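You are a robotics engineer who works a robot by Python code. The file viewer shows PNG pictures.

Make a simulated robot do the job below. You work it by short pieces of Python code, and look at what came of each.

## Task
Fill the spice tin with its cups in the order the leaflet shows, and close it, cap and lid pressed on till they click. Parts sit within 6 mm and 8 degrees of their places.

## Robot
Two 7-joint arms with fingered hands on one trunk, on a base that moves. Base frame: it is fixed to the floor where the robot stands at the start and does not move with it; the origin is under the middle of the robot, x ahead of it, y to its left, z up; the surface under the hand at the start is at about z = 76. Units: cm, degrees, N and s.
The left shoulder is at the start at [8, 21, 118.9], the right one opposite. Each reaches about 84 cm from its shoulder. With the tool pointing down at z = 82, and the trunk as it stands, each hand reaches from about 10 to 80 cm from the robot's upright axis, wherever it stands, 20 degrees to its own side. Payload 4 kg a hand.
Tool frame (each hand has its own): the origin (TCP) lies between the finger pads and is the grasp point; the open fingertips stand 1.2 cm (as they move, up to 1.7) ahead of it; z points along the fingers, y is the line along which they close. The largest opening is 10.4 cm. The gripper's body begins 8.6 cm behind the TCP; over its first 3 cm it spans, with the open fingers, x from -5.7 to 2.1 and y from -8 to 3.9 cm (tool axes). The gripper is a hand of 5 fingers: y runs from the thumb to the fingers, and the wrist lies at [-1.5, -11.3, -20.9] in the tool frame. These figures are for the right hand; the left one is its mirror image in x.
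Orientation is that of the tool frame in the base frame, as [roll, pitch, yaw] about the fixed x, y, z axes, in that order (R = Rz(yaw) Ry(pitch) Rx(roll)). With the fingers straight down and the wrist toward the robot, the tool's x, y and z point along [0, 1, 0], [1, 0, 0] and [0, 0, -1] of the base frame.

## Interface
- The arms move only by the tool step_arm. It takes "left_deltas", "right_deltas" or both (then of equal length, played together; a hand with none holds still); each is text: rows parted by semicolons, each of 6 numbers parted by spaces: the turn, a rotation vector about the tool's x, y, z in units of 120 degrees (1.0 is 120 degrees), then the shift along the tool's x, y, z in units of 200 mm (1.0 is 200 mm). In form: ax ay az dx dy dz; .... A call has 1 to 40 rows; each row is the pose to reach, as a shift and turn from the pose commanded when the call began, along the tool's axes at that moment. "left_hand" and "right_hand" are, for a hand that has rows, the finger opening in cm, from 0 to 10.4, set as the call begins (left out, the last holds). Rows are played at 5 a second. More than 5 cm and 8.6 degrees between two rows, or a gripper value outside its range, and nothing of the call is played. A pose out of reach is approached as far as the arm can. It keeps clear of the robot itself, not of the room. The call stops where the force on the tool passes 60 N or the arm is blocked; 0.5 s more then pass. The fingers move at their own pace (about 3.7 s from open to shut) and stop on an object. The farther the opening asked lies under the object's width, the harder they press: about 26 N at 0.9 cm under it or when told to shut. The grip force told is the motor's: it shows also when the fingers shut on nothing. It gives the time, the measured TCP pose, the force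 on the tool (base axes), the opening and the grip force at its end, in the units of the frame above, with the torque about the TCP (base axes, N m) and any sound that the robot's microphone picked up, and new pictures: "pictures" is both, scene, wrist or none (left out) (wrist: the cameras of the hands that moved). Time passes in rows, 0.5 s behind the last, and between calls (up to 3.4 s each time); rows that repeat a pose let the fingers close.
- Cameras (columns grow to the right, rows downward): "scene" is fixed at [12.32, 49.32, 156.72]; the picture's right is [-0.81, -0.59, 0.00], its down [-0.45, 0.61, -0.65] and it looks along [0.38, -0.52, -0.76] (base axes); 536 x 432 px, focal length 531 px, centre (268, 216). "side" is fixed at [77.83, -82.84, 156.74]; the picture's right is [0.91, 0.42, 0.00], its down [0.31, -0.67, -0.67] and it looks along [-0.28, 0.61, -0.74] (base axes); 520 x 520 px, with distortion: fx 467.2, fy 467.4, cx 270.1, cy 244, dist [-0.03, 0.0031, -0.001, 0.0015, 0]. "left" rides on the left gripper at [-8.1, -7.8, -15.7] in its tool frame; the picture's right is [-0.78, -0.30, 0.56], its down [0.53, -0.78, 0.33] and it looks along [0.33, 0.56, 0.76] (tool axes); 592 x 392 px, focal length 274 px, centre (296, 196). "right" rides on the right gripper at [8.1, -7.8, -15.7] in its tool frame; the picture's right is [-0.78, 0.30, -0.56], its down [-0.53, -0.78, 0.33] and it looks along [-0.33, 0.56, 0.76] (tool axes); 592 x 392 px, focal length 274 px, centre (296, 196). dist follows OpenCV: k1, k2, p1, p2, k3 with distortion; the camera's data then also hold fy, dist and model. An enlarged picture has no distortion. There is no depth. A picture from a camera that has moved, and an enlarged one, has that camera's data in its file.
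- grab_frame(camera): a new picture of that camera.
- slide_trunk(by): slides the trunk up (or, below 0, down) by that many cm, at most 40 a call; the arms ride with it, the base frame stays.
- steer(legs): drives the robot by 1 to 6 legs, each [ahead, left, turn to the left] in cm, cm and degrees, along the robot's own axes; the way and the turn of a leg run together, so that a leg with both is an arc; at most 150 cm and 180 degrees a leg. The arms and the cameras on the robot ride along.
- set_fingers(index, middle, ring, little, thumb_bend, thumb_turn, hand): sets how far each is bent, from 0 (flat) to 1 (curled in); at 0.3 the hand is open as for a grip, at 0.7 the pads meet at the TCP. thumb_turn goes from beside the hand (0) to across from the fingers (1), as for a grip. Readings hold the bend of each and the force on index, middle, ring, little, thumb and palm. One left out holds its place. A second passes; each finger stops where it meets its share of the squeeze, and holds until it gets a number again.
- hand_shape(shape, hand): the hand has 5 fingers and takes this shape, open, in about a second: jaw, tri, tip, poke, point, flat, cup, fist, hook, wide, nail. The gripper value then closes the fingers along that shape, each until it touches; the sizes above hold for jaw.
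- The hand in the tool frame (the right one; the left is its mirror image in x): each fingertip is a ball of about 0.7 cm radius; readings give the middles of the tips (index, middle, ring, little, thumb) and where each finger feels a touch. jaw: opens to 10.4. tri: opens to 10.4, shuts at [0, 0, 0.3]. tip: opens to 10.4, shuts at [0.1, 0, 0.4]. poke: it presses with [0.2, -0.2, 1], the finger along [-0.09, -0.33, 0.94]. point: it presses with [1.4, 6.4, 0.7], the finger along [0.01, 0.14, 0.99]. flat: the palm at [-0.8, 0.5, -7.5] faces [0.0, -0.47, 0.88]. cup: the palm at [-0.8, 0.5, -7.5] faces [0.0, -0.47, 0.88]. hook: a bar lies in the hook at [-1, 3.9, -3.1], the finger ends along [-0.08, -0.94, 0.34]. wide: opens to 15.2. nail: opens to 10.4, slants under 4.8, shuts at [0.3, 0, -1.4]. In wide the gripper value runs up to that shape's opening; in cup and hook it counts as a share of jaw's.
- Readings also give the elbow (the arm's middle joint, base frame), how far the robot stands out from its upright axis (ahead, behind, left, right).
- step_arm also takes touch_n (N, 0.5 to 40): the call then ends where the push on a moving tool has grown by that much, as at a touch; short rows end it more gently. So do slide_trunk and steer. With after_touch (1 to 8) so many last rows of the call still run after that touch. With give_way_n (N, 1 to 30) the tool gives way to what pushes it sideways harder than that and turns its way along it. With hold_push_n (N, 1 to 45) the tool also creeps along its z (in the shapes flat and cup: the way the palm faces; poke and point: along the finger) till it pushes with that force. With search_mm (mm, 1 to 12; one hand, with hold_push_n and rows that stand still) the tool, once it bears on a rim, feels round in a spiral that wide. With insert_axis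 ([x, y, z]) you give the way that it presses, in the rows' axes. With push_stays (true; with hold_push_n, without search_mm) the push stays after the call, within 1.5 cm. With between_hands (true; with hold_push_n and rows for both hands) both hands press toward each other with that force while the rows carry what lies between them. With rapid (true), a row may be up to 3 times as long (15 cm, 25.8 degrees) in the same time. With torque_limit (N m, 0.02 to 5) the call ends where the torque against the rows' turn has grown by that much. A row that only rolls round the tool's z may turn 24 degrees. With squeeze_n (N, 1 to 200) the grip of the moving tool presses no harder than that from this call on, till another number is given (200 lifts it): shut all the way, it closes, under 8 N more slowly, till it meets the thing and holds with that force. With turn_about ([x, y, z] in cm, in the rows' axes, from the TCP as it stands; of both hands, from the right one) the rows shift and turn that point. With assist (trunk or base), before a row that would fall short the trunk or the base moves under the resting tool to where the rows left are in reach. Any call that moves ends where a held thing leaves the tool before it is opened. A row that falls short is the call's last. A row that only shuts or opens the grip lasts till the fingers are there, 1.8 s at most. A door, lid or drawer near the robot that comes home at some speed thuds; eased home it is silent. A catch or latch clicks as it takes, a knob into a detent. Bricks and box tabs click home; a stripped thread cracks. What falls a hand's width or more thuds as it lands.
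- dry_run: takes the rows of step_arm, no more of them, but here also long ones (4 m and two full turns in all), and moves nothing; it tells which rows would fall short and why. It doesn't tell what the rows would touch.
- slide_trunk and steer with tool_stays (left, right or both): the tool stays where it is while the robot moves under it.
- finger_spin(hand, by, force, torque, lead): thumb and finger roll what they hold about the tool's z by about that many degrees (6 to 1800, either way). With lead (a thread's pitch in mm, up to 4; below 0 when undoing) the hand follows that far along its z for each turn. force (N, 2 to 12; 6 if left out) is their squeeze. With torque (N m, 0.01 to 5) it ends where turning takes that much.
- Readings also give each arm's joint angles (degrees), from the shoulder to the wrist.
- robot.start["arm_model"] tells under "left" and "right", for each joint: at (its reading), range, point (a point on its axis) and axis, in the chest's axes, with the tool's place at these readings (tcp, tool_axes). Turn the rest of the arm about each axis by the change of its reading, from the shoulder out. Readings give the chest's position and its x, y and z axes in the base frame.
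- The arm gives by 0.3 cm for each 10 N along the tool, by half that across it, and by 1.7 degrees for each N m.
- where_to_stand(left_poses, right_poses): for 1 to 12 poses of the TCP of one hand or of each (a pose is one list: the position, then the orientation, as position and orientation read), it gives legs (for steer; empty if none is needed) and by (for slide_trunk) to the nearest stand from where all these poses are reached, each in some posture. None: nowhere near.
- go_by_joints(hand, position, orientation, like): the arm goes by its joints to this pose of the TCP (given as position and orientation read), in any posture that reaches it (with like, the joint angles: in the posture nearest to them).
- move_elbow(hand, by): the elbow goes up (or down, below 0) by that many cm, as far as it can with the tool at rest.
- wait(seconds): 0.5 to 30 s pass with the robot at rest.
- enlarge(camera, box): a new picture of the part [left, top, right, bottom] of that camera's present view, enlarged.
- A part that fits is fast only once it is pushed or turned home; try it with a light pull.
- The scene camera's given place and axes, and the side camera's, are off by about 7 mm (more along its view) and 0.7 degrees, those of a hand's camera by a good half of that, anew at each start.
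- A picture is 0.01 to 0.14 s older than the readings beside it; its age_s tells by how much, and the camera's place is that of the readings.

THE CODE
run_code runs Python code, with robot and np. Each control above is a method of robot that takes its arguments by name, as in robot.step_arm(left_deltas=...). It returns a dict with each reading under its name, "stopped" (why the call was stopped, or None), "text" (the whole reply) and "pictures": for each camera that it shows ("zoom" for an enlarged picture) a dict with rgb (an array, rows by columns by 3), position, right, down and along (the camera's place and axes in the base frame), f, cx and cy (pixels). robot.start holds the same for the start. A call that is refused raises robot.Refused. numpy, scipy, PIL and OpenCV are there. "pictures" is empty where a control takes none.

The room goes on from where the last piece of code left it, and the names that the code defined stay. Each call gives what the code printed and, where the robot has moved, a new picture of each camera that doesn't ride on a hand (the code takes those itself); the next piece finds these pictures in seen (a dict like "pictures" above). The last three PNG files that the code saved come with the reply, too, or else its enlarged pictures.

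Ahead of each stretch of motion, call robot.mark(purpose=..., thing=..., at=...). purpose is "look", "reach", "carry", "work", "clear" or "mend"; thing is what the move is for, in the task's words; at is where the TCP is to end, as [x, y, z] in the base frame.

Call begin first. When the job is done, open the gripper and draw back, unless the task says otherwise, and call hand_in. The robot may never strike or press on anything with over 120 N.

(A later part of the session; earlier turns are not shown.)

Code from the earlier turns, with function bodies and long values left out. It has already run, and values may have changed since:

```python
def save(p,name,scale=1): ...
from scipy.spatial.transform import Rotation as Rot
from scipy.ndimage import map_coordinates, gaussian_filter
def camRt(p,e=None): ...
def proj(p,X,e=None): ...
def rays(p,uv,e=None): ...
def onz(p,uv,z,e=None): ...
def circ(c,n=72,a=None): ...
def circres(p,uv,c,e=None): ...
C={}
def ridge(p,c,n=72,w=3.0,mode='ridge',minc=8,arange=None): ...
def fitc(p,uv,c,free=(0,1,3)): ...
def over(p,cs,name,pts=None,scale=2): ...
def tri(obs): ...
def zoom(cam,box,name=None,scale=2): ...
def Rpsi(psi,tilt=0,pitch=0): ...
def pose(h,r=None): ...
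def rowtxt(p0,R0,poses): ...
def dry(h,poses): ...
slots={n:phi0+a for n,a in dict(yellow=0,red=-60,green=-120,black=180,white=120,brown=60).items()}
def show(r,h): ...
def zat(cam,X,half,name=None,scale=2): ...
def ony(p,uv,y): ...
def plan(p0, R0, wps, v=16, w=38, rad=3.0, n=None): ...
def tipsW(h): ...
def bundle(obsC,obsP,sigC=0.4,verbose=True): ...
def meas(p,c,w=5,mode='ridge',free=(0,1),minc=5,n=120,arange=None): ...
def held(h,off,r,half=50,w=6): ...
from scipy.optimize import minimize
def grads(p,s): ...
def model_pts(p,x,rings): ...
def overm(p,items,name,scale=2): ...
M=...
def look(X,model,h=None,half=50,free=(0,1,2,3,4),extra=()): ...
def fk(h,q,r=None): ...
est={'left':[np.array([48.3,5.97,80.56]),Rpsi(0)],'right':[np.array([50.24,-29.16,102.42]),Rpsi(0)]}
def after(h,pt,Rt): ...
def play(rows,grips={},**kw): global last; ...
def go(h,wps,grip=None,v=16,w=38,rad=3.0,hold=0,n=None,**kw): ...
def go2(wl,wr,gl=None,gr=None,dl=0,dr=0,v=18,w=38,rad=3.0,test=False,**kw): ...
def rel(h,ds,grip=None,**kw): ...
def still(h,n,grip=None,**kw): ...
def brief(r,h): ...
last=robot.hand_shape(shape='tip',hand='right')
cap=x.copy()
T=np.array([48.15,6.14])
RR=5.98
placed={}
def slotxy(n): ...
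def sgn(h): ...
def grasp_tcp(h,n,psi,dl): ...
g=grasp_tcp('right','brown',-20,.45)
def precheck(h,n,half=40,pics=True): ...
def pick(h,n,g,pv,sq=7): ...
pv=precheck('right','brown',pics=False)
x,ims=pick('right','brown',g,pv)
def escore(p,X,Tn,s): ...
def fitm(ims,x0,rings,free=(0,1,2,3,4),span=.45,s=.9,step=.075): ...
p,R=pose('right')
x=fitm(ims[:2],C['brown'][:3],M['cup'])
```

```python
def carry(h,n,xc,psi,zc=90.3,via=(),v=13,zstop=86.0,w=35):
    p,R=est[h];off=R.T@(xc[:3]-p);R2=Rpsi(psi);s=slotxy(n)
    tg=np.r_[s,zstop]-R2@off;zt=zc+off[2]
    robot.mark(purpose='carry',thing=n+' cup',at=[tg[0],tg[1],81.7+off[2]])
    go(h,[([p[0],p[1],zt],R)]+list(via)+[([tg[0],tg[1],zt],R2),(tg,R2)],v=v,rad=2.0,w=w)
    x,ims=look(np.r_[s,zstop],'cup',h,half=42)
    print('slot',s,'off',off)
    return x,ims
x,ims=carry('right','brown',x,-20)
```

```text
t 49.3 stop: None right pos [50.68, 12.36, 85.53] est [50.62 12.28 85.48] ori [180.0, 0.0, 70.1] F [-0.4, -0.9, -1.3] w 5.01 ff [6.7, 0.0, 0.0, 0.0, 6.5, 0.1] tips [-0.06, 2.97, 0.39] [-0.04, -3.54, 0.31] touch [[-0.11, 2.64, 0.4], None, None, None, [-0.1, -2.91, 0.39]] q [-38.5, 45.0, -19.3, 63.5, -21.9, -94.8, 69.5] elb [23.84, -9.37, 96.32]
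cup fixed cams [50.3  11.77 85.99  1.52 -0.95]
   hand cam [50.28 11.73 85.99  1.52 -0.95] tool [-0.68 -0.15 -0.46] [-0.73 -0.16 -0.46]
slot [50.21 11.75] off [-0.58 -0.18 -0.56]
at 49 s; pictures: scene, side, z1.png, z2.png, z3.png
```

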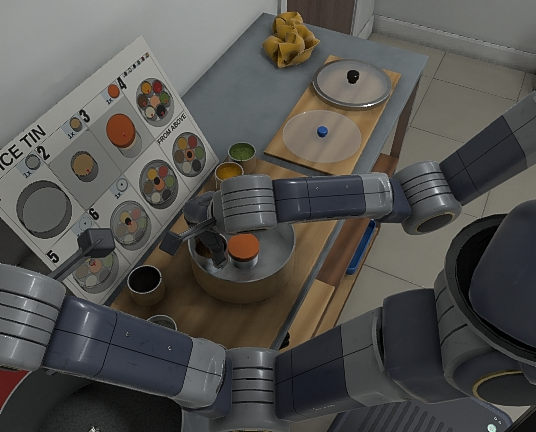

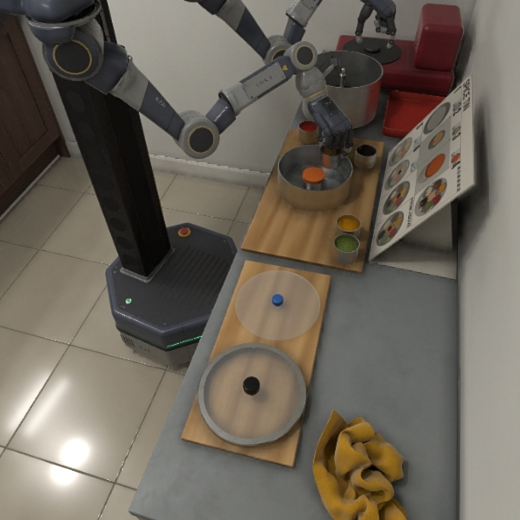

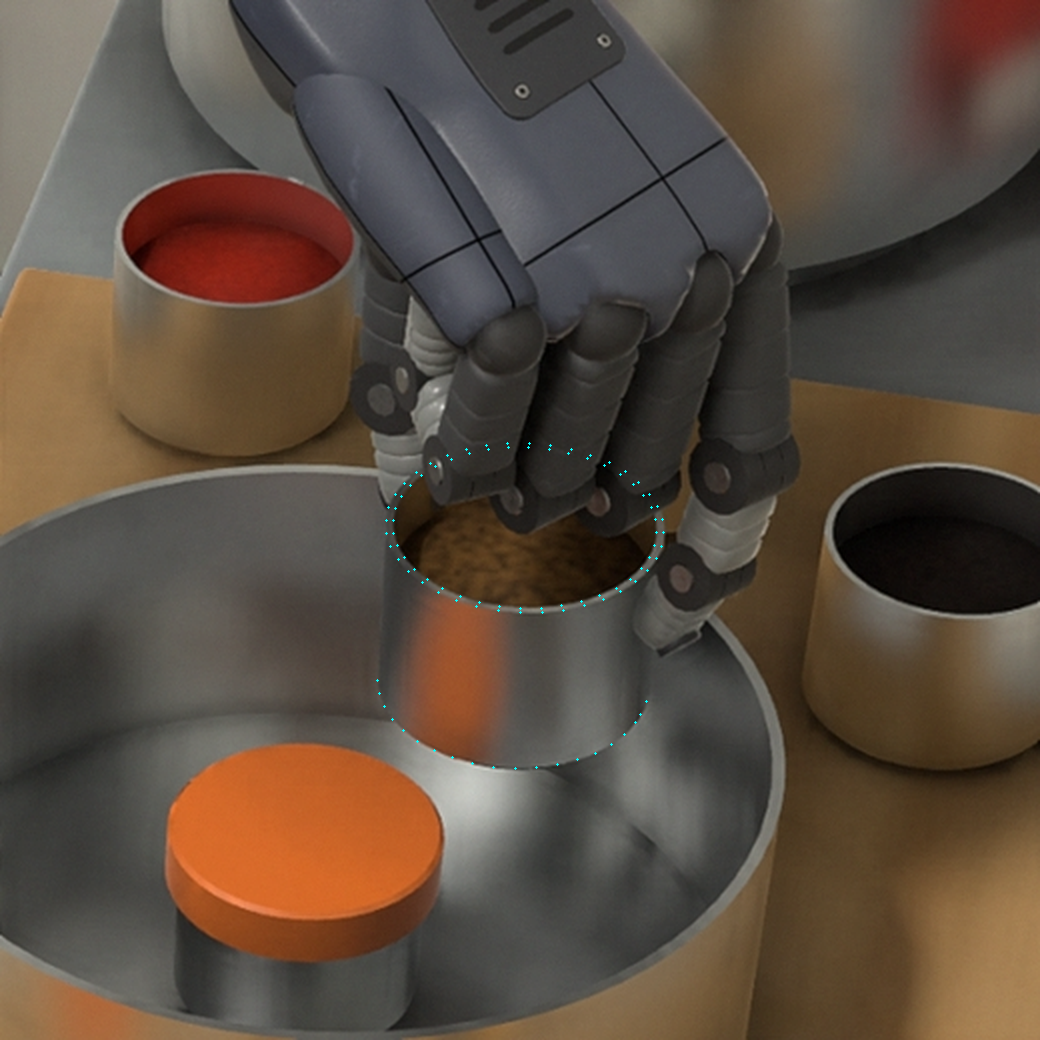

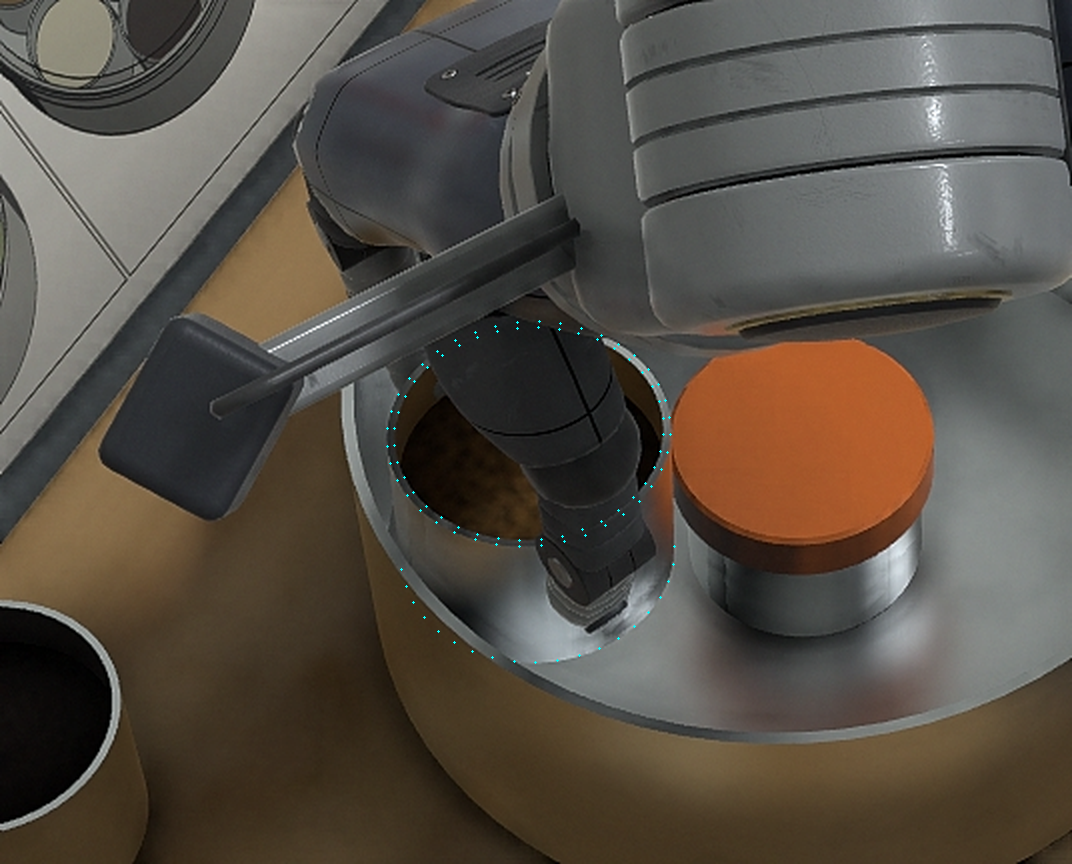

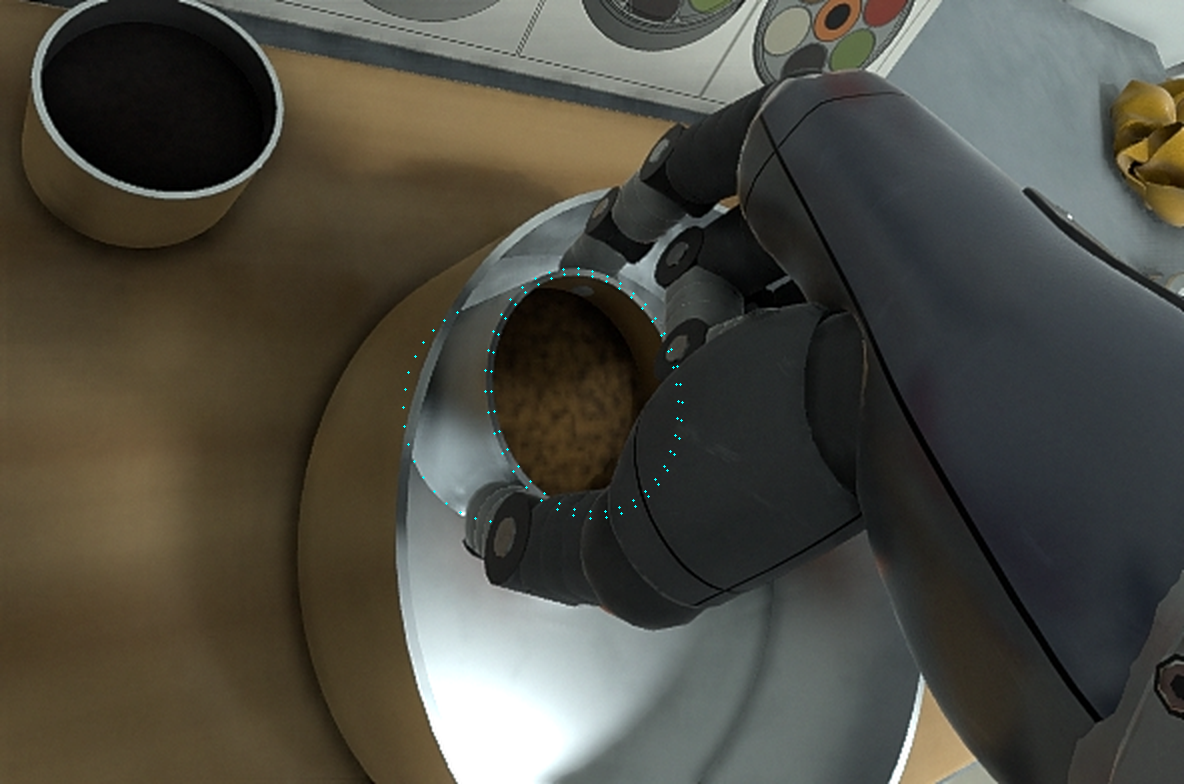

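```python
def lower(h,n,x,s=None,tn=2.0):
    s=slotxy(n) if s is None else s
    ax=Rot.from_rotvec(np.radians([x[3],x[4],0])).as_matrix()[:,2];m=x[:3]-ax*2.8
    d=s-m[:2];D=x[2]-81.72;print('corr',d,D)
    zs=list(np.arange(.3,D-.45,.45))+[D-.35,D-.2,D-.08,D+.04,D+.16,D+.28]
    rel(h,[(*(d*min(1,(i+1)/1.3)),-z) for i,z in enumerate(zs)],touch_n=tn)
    return look(np.r_[s,81.72],'cup',h,half=42,extra=[(C['tin'][:3],M['tin']),(cap,M['cap'])])
x,ims=lower('right','brown',x)
```

```text
corr [-0.14 -0.09] 4.2719440952157015
t 52.7 stop: stopped in row 14 (right hand): the force on the tool changed by as much as was asked; the commanded pose now lies on the row's line, as far along as the tool got right pos [50.39, 12.23, 81.12] est [50.39 12.23 81.12] ori [-179.9, 0.0, 70.1] F [0.6, -0.6, 0.9] w 4.98 ff [6.8, 0.0, 0.0, 0.1, 6.6, 0.0] tips [-0.06, 2.97, 0.39] [-0.04, -3.54, 0.31] touch [[-0.11, 2.56, 0.37], None, None, None, [-0.17, -2.88, 0.33]] q [-37.9, 42.0, -21.2, 59.9, -21.6, -89.5, 73.5] elb [23.07, -10.08, 95.43]
cup fixed cams [50.03 11.67 81.72  0.09 -0.01]
   hand cam [50.07 11.55 81.72  0.09 -0.01] tool [-0.65 -0.15 -0.6 ] [-0.75 -0.07 -0.6 ]
at 53 s; pictures: scene, side, z1.png, z2.png, z3.png
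```

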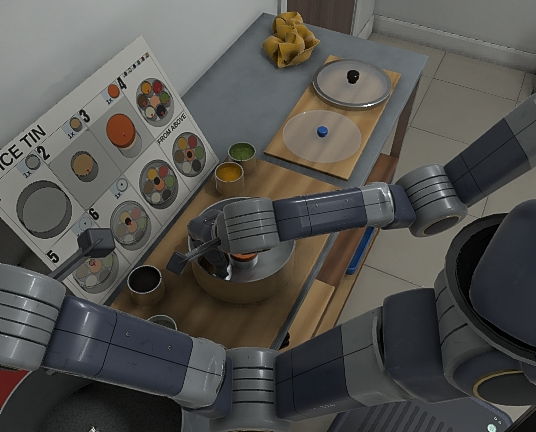

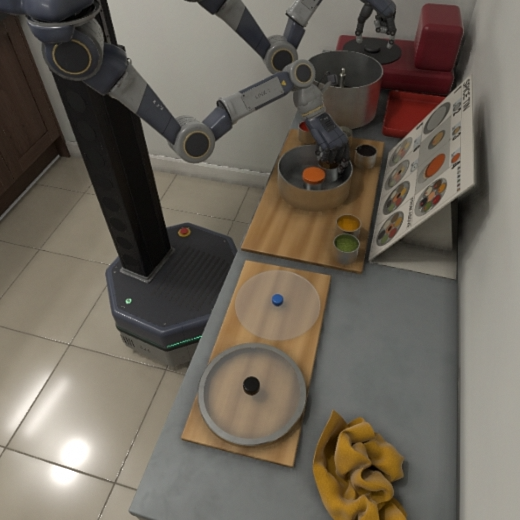

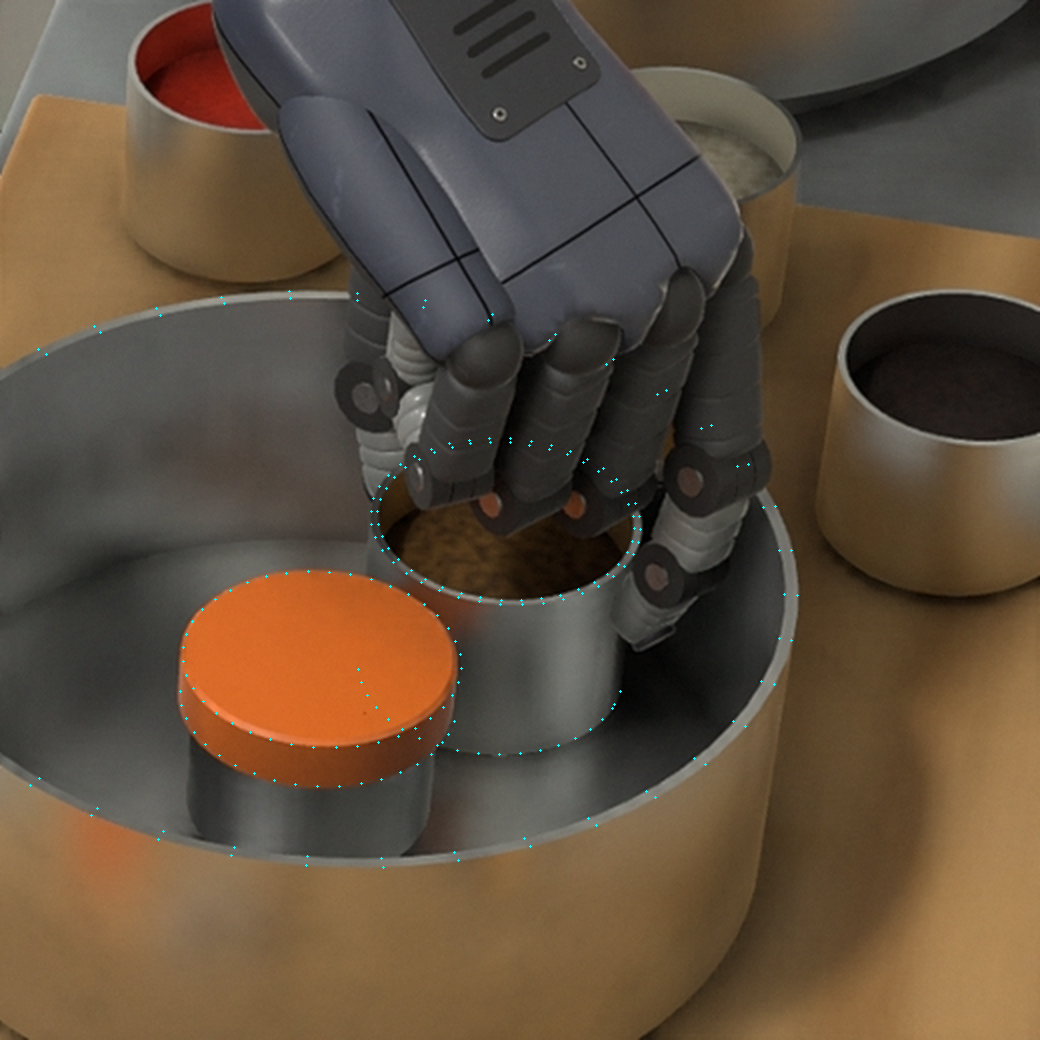

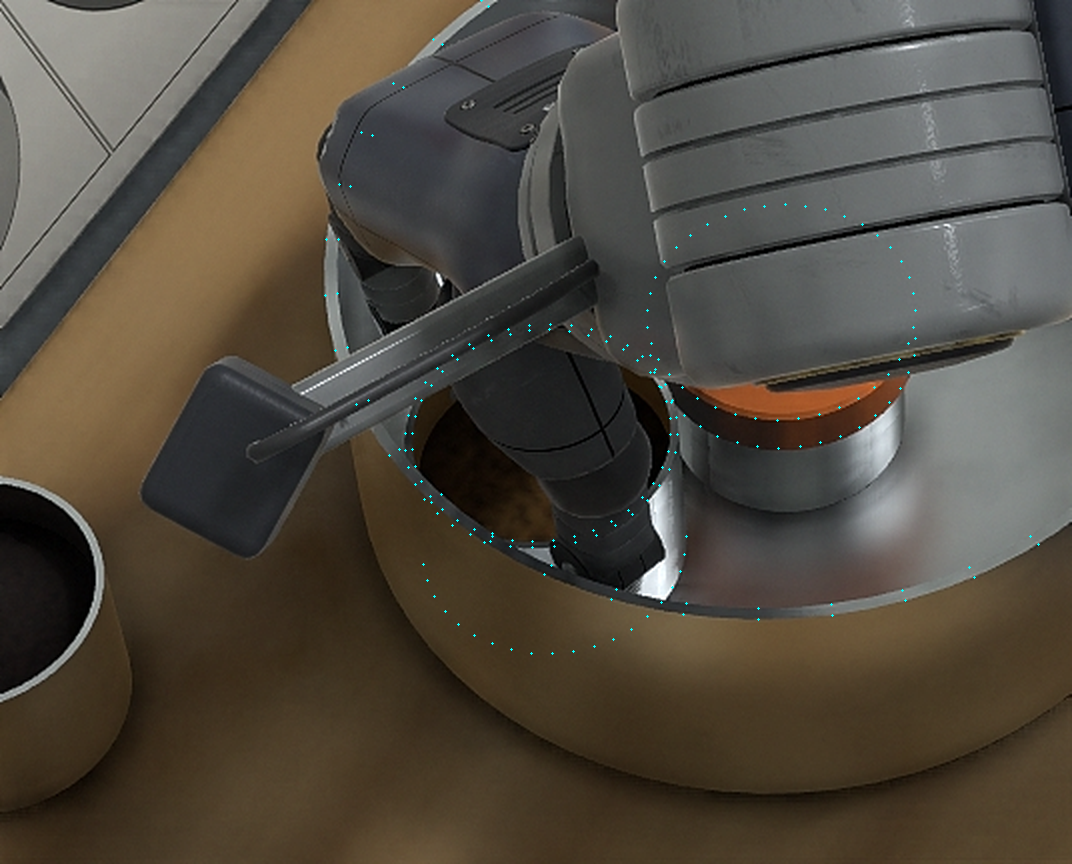

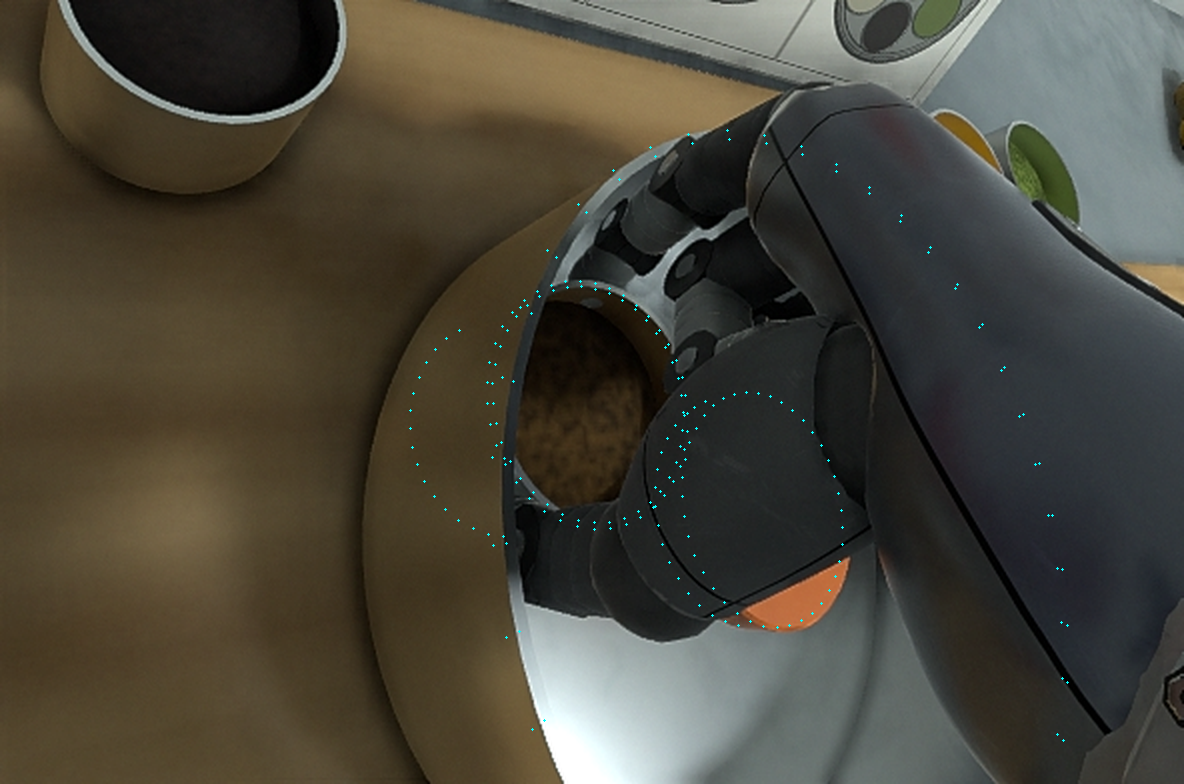

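```python
robot.mark(purpose='clear',thing='brown cup',at=[50.4,12.2,88])
still('right',2,grip=5.8)
x,ims=look(x[:3],'cup',None,half=42,free=(0,1))
placed['brown']=x
p=est['right'][0]
for psi in (40,55):
    g=grasp_tcp('right','white',psi,.45)
    print(psi,dry('right',[([p[0],p[1],87.5],Rpsi(-20)),([g[0],g[1],88],Rpsi(psi)),(g,Rpsi(psi)),([g[0],g[1],90],Rpsi(psi))])['text'])
    cam=g+Rpsi(psi)@[8.1,-7.8,-15.7];pts=fk('left',last['left_joint angles'])[2]
    for dz in (0,9):
        print(dz,[round(min(np.linalg.norm(cam+[0,0,dz]-(pts[i]+(pts[i+1]-pts[i])*s)) for s in np.linspace(0,1,20)),1) for i in (2,3,4)])
print(pts)
```

```text
t 54.2 stop: None right pos [50.39, 12.23, 81.13] est [50.39 12.23 81.12] ori [180.0, 0.0, 70.1] F [0.19, 0.05, 0.09] w 5.87 ff [0.0, 0.0, 0.0, 0.0, 0.0, 0.0] tips [0.08, 3.56, 0.45] [0.07, -3.71, 0.3] touch None q [-37.9, 41.9, -21.2, 59.9, -21.6, -89.4, 73.5] elb [23.07, -10.08, 95.43]
cup fixed cams [50.03 11.66 81.72  0.    0.  ]
40 every row is in reach
right fingertips at the last pose, as now bent (base frame): [[51.2, 29.7, 89.7], [48.7, 26.5, 94.9], [49.5, 25.1, 95.8], [50.1, 24.2, 96.4], [45.6, 25.1, 89.8]]
0 [np.float64(11.0), np.float64(11.0), np.float64(13.9)]
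9 [np.float64(13.6), np.float64(10.1), np.float64(10.1)]
55 every row is in reach
right fingertips at the last pose, as now bent (base frame): [[50.4, 30.3, 89.7], [48.8, 26.5, 94.9], [50.0, 25.4, 95.8], [50.8, 24.6, 96.4], [46.2, 24.4, 89.8]]
0 [np.float64(12.1), np.float64(12.1), np.float64(15.5)]
9 [np.float64(14.5), np.float64(12.1), np.float64(12.3)]
[[  8.06  21.27 125.92]
 [  8.06  21.26 118.92]
 [ 13.91  24.62 112.96]
 [ 26.61  31.51  97.58]
 [ 29.48  35.18 106.21]
 [ 38.44  44.68 121.89]
 [ 42.68  44.63 116.31]]
at 54 s; pictures: scene, side, z1.png, z2.png
```

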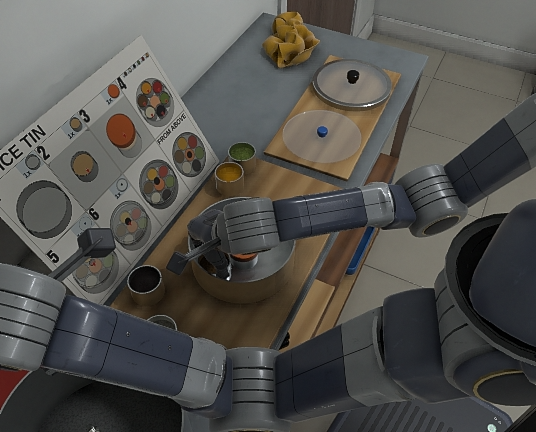

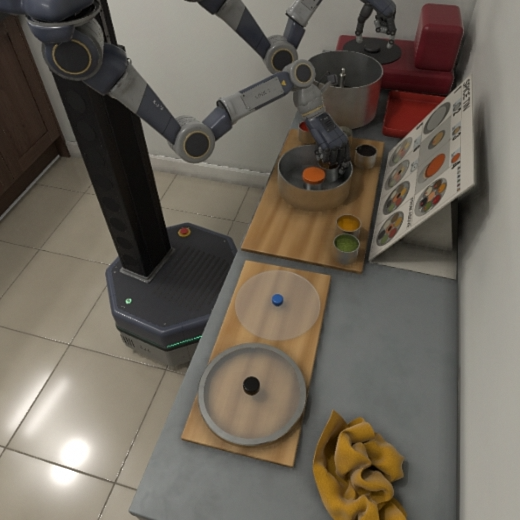

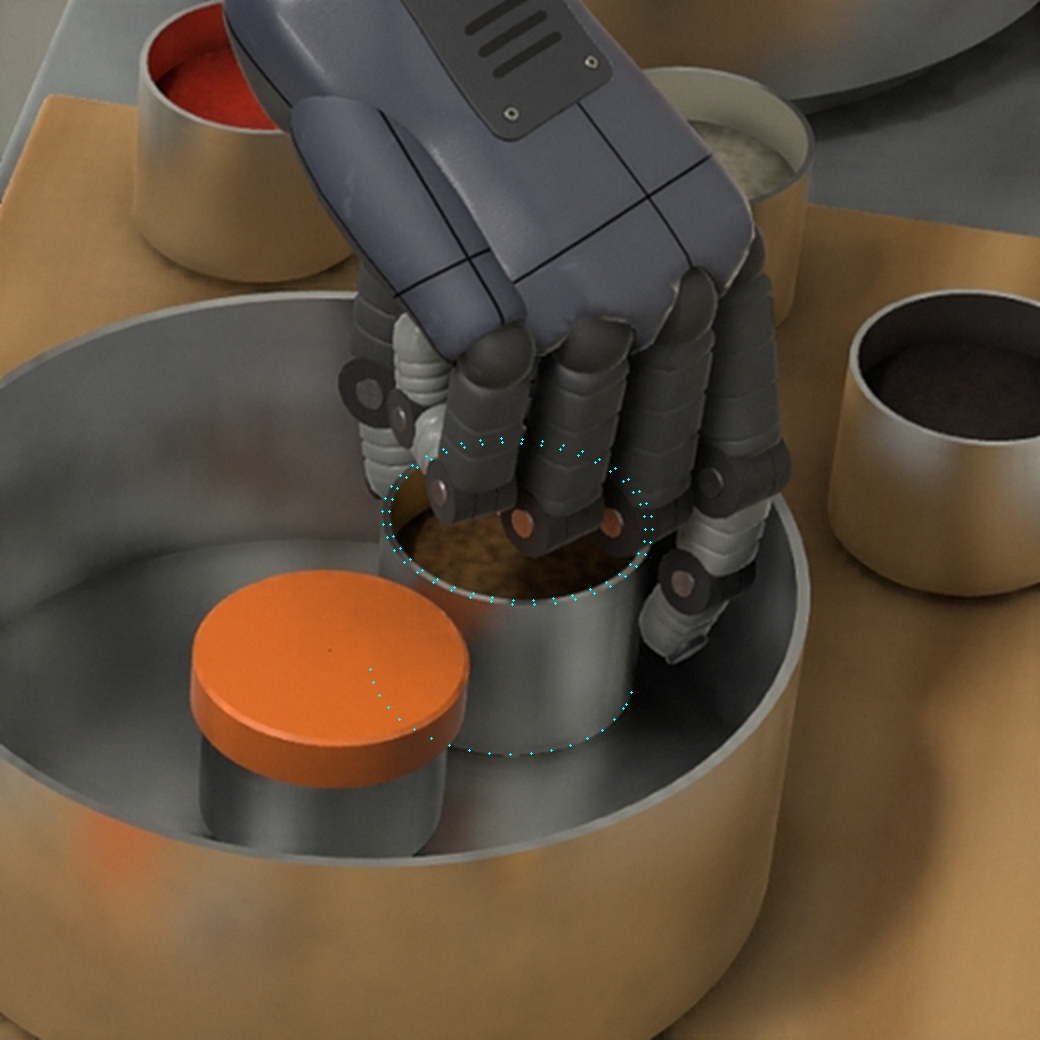

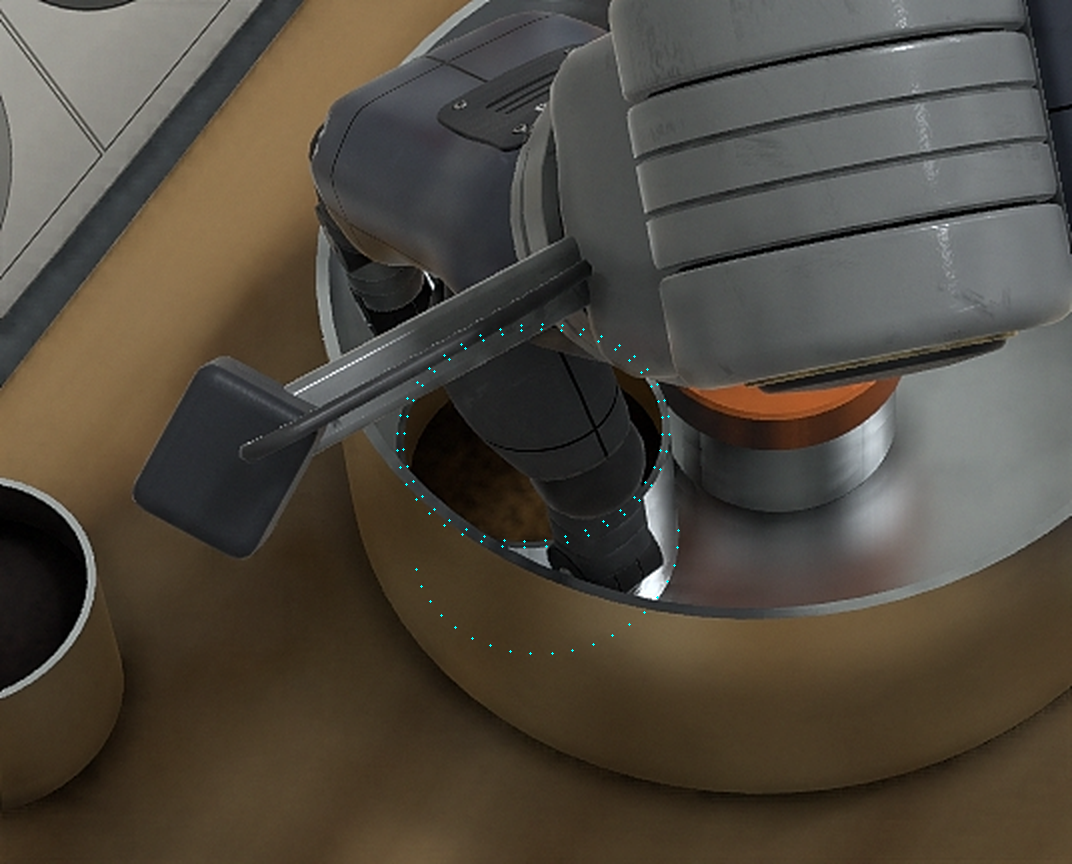

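```python
phi0=10.5;RR=5.97
slots={n:phi0+a for n,a in dict(yellow=0,red=-60,green=-120,black=180,white=120,brown=60).items()}
def pick(h,n,g,pv,sq=7,op=6.8):
    assert np.linalg.norm(pv-est[h][0])<.5
    est[h][0][:2]=.7*pv[:2]+.3*est[h][0][:2]
    d=g-est[h][0]
    rel(h,[d*[.4,.4,.05],d*[.8,.8,.2],d*[1,1,.45],d*[1,1,.72],d*[1,1,.93],d],grip=op,touch_n=4)
    assert not last['stopped']
    still(h,2,grip=0,squeeze_n=sq)
    return look(C[n][:3],'cup',h,half=40,free=(0,1))
g=grasp_tcp('right','white',46,.25);p=est['right'][0]
robot.mark(purpose='reach',thing='white cup',at=list(g))
go('right',[([p[0],p[1],88],Rpsi(-20)),([g[0],g[1]-.5,88],Rpsi(44)),(g+[0,0,2.5],Rpsi(46))],v=11,rad=2.2)
pv=precheck('right','white')
```

```text
t 58.0 stop: None right pos [48.47, 27.31, 83.51] est [48.49 27.31 83.47] ori [179.8, 0.1, 136.1] F [-0.3, -1.1, -1.2] w 5.84 ff [0.1, 0.0, 0.0, 0.0, 0.1, 0.0] tips [0.08, 3.56, 0.45] [0.07, -3.71, 0.3] touch None q [-39.8, 52.1, -23.4, 47.7, 10.7, -60.4, 12.5] elb [25.68, -7.22, 98.75]
hand by cam [48.37 27.34 83.51] read [48.47 27.31 83.51] est [48.49 27.31 83.47]
at 58 s; pictures: scene, side, z1.png, z2.png, z3.png
```

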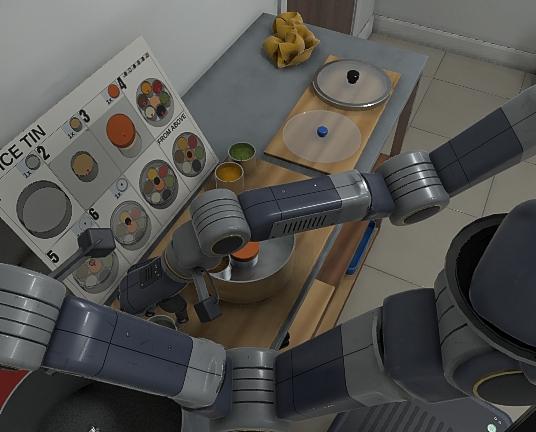

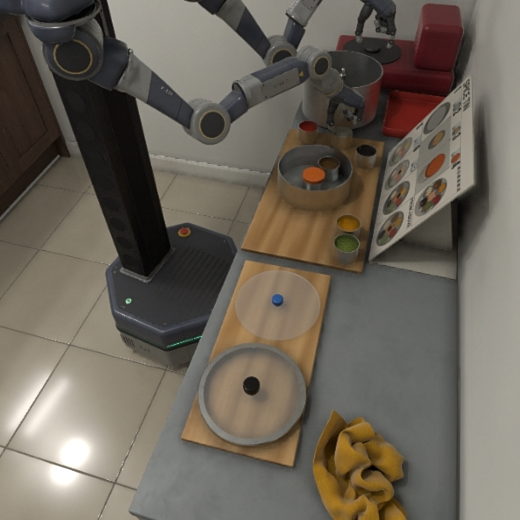

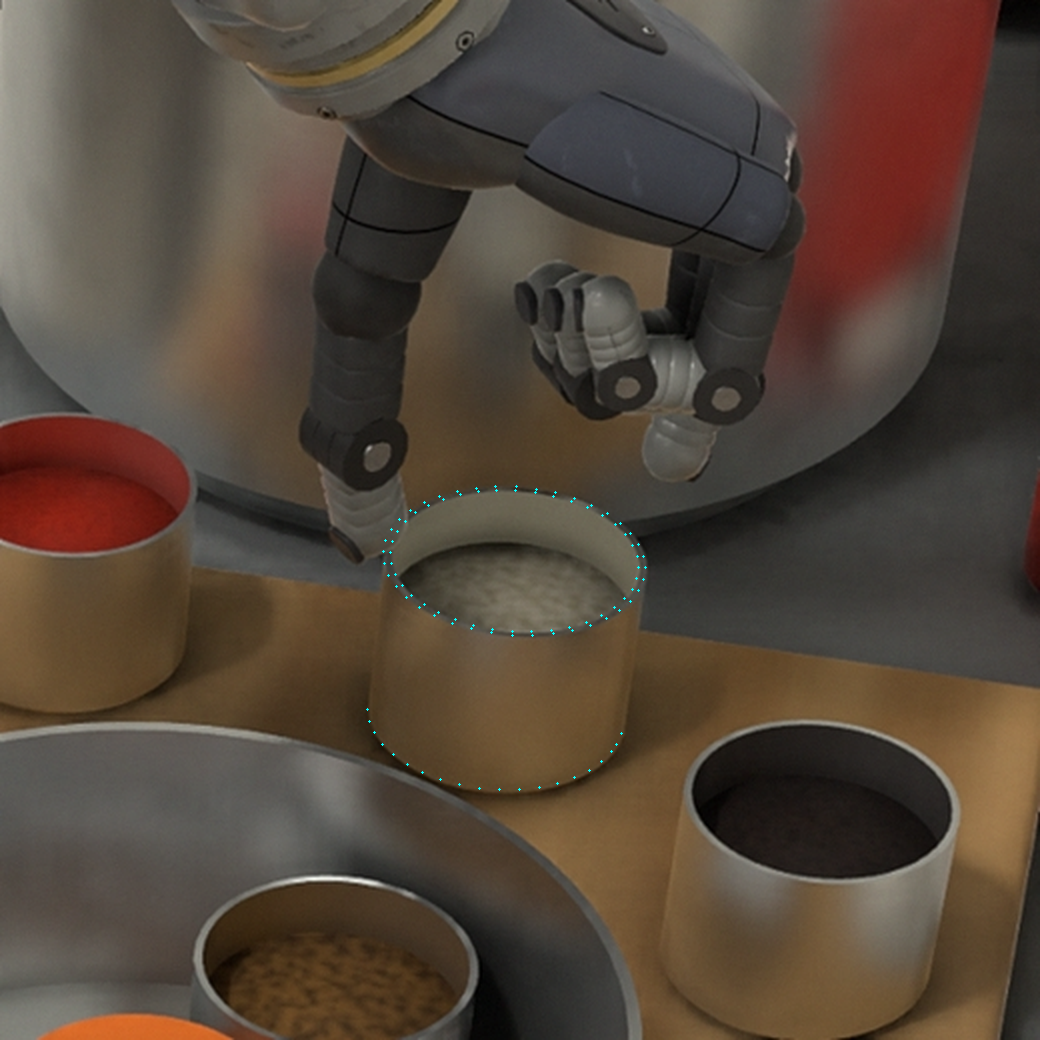

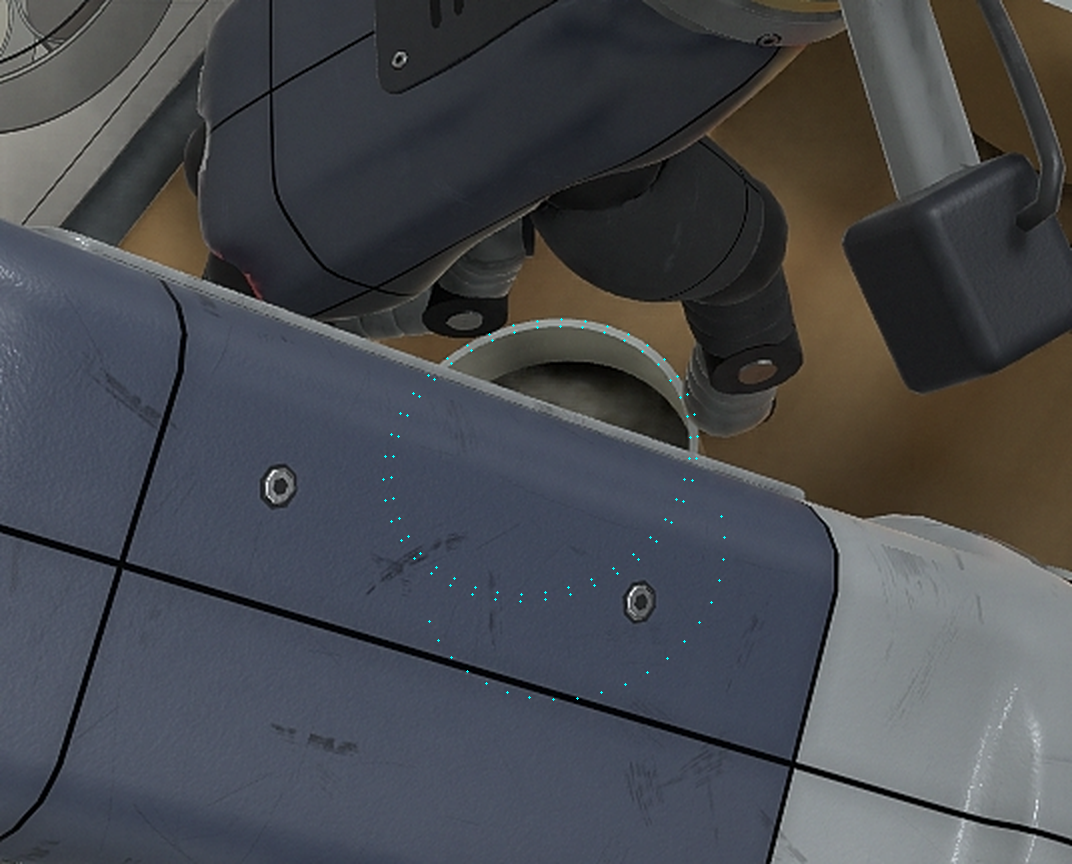

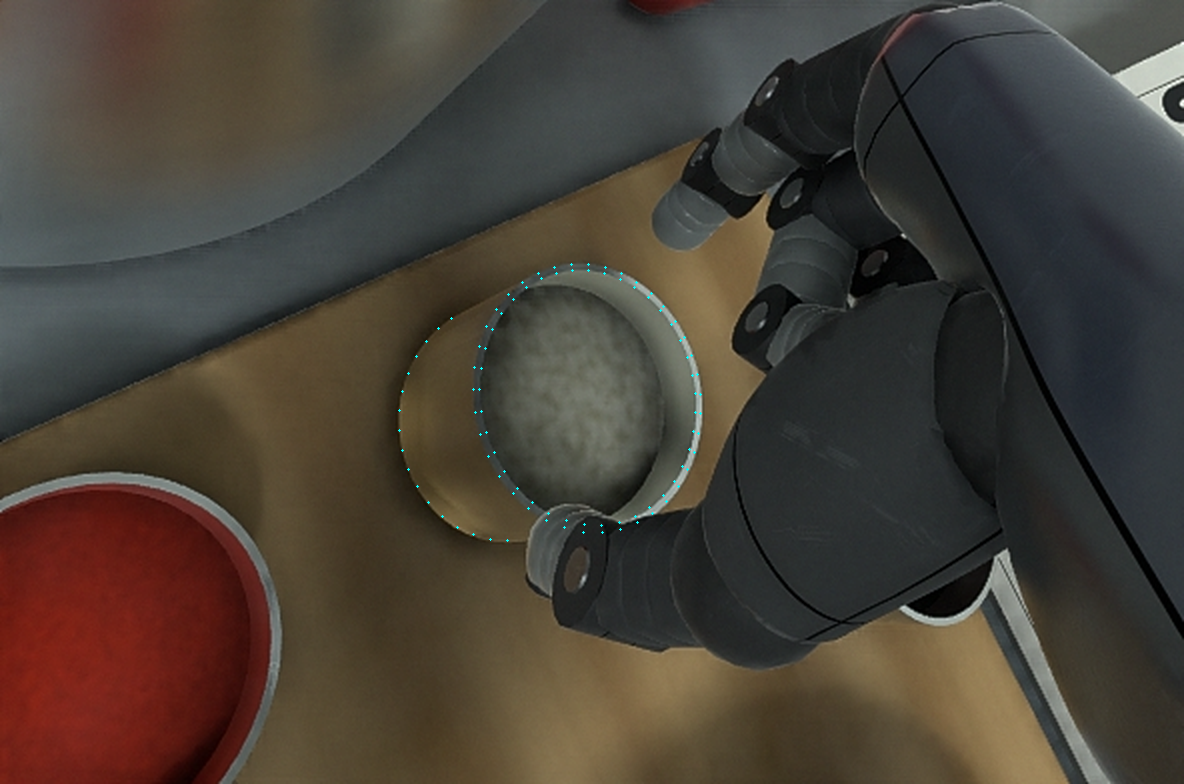

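```python
x,ims=pick('right','white',g,pv)
assert min(last['right_finger forces'][0],last['right_finger forces'][4])>4 and np.linalg.norm(x[:2]-C['white'][:2])<.4
x,ims=carry('right','white',x,46)
```

```text
t 60.0 stop: None right pos [48.63, 27.44, 80.84] est [48.55 27.36 80.9 ] ori [179.9, 0.1, 136.1] F [-0.1, -0.4, -0.1] w 6.88 ff [0.0, 0.0, 0.0, 0.1, 0.0, 0.0] tips [-0.01, 4.08, 0.37] [0.02, -4.23, 0.26] touch None q [-40.3, 51.2, -23.5, 43.9, 10.5, -56.0, 12.4] elb [25.34, -7.13, 98.75]
t 61.6 stop: None right pos [48.64, 27.44, 80.87] est [48.59 27.39 80.89] ori [179.9, 0.1, 136.1] F [-0.14, 0.22, -0.02] w 5.02 ff [6.5, 0.0, 0.0, 0.0, 6.7, 0.0] tips [0.04, 3.13, 0.38] [0.02, -3.61, 0.26] touch [[-0.09, 2.6, 0.44], None, None, None, [-0.07, -2.96, 0.28]] q [-40.3, 51.2, -23.5, 43.9, 10.5, -56.0, 12.4] elb [25.34, -7.13, 98.75]
cup fixed cams [48.73 27.06 81.35  0.    0.  ]
   hand cam [48.76 26.97 81.35  0.    0.  ] tool [-0.32 -0.21 -0.48] [-0.41 -0.25 -0.48]
t 65.0 stop: None right pos [44.34, 10.93, 85.61] est [44.22 10.98 85.57] ori [-179.8, -0.1, 136.0] F [-0.2, 0.2, -0.4] w 5.02 ff [6.6, 0.0, 0.1, 0.0, 6.5, 0.0] tips [0.04, 3.13, 0.38] [0.02, -3.61, 0.26] touch [[-0.11, 2.51, 0.41], None, None, None, [-0.11, -3.01, 0.28]] q [-20.2, 27.4, -23.5, 91.7, 11.5, -79.7, 0.6] elb [19.85, -17.4, 91.44]
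cup fixed cams [44.26 10.61 86.04 -0.33  1.32]
   hand cam [44.36 10.53 86.04 -0.33  1.32] tool [-0.16 -0.28 -0.43] [-0.3  -0.27 -0.43]
slot [44.27 10.68] off [-0.33 -0.14 -0.46]
at 65 s; pictures: scene, side, z1.png, z2.png, z3.png
```

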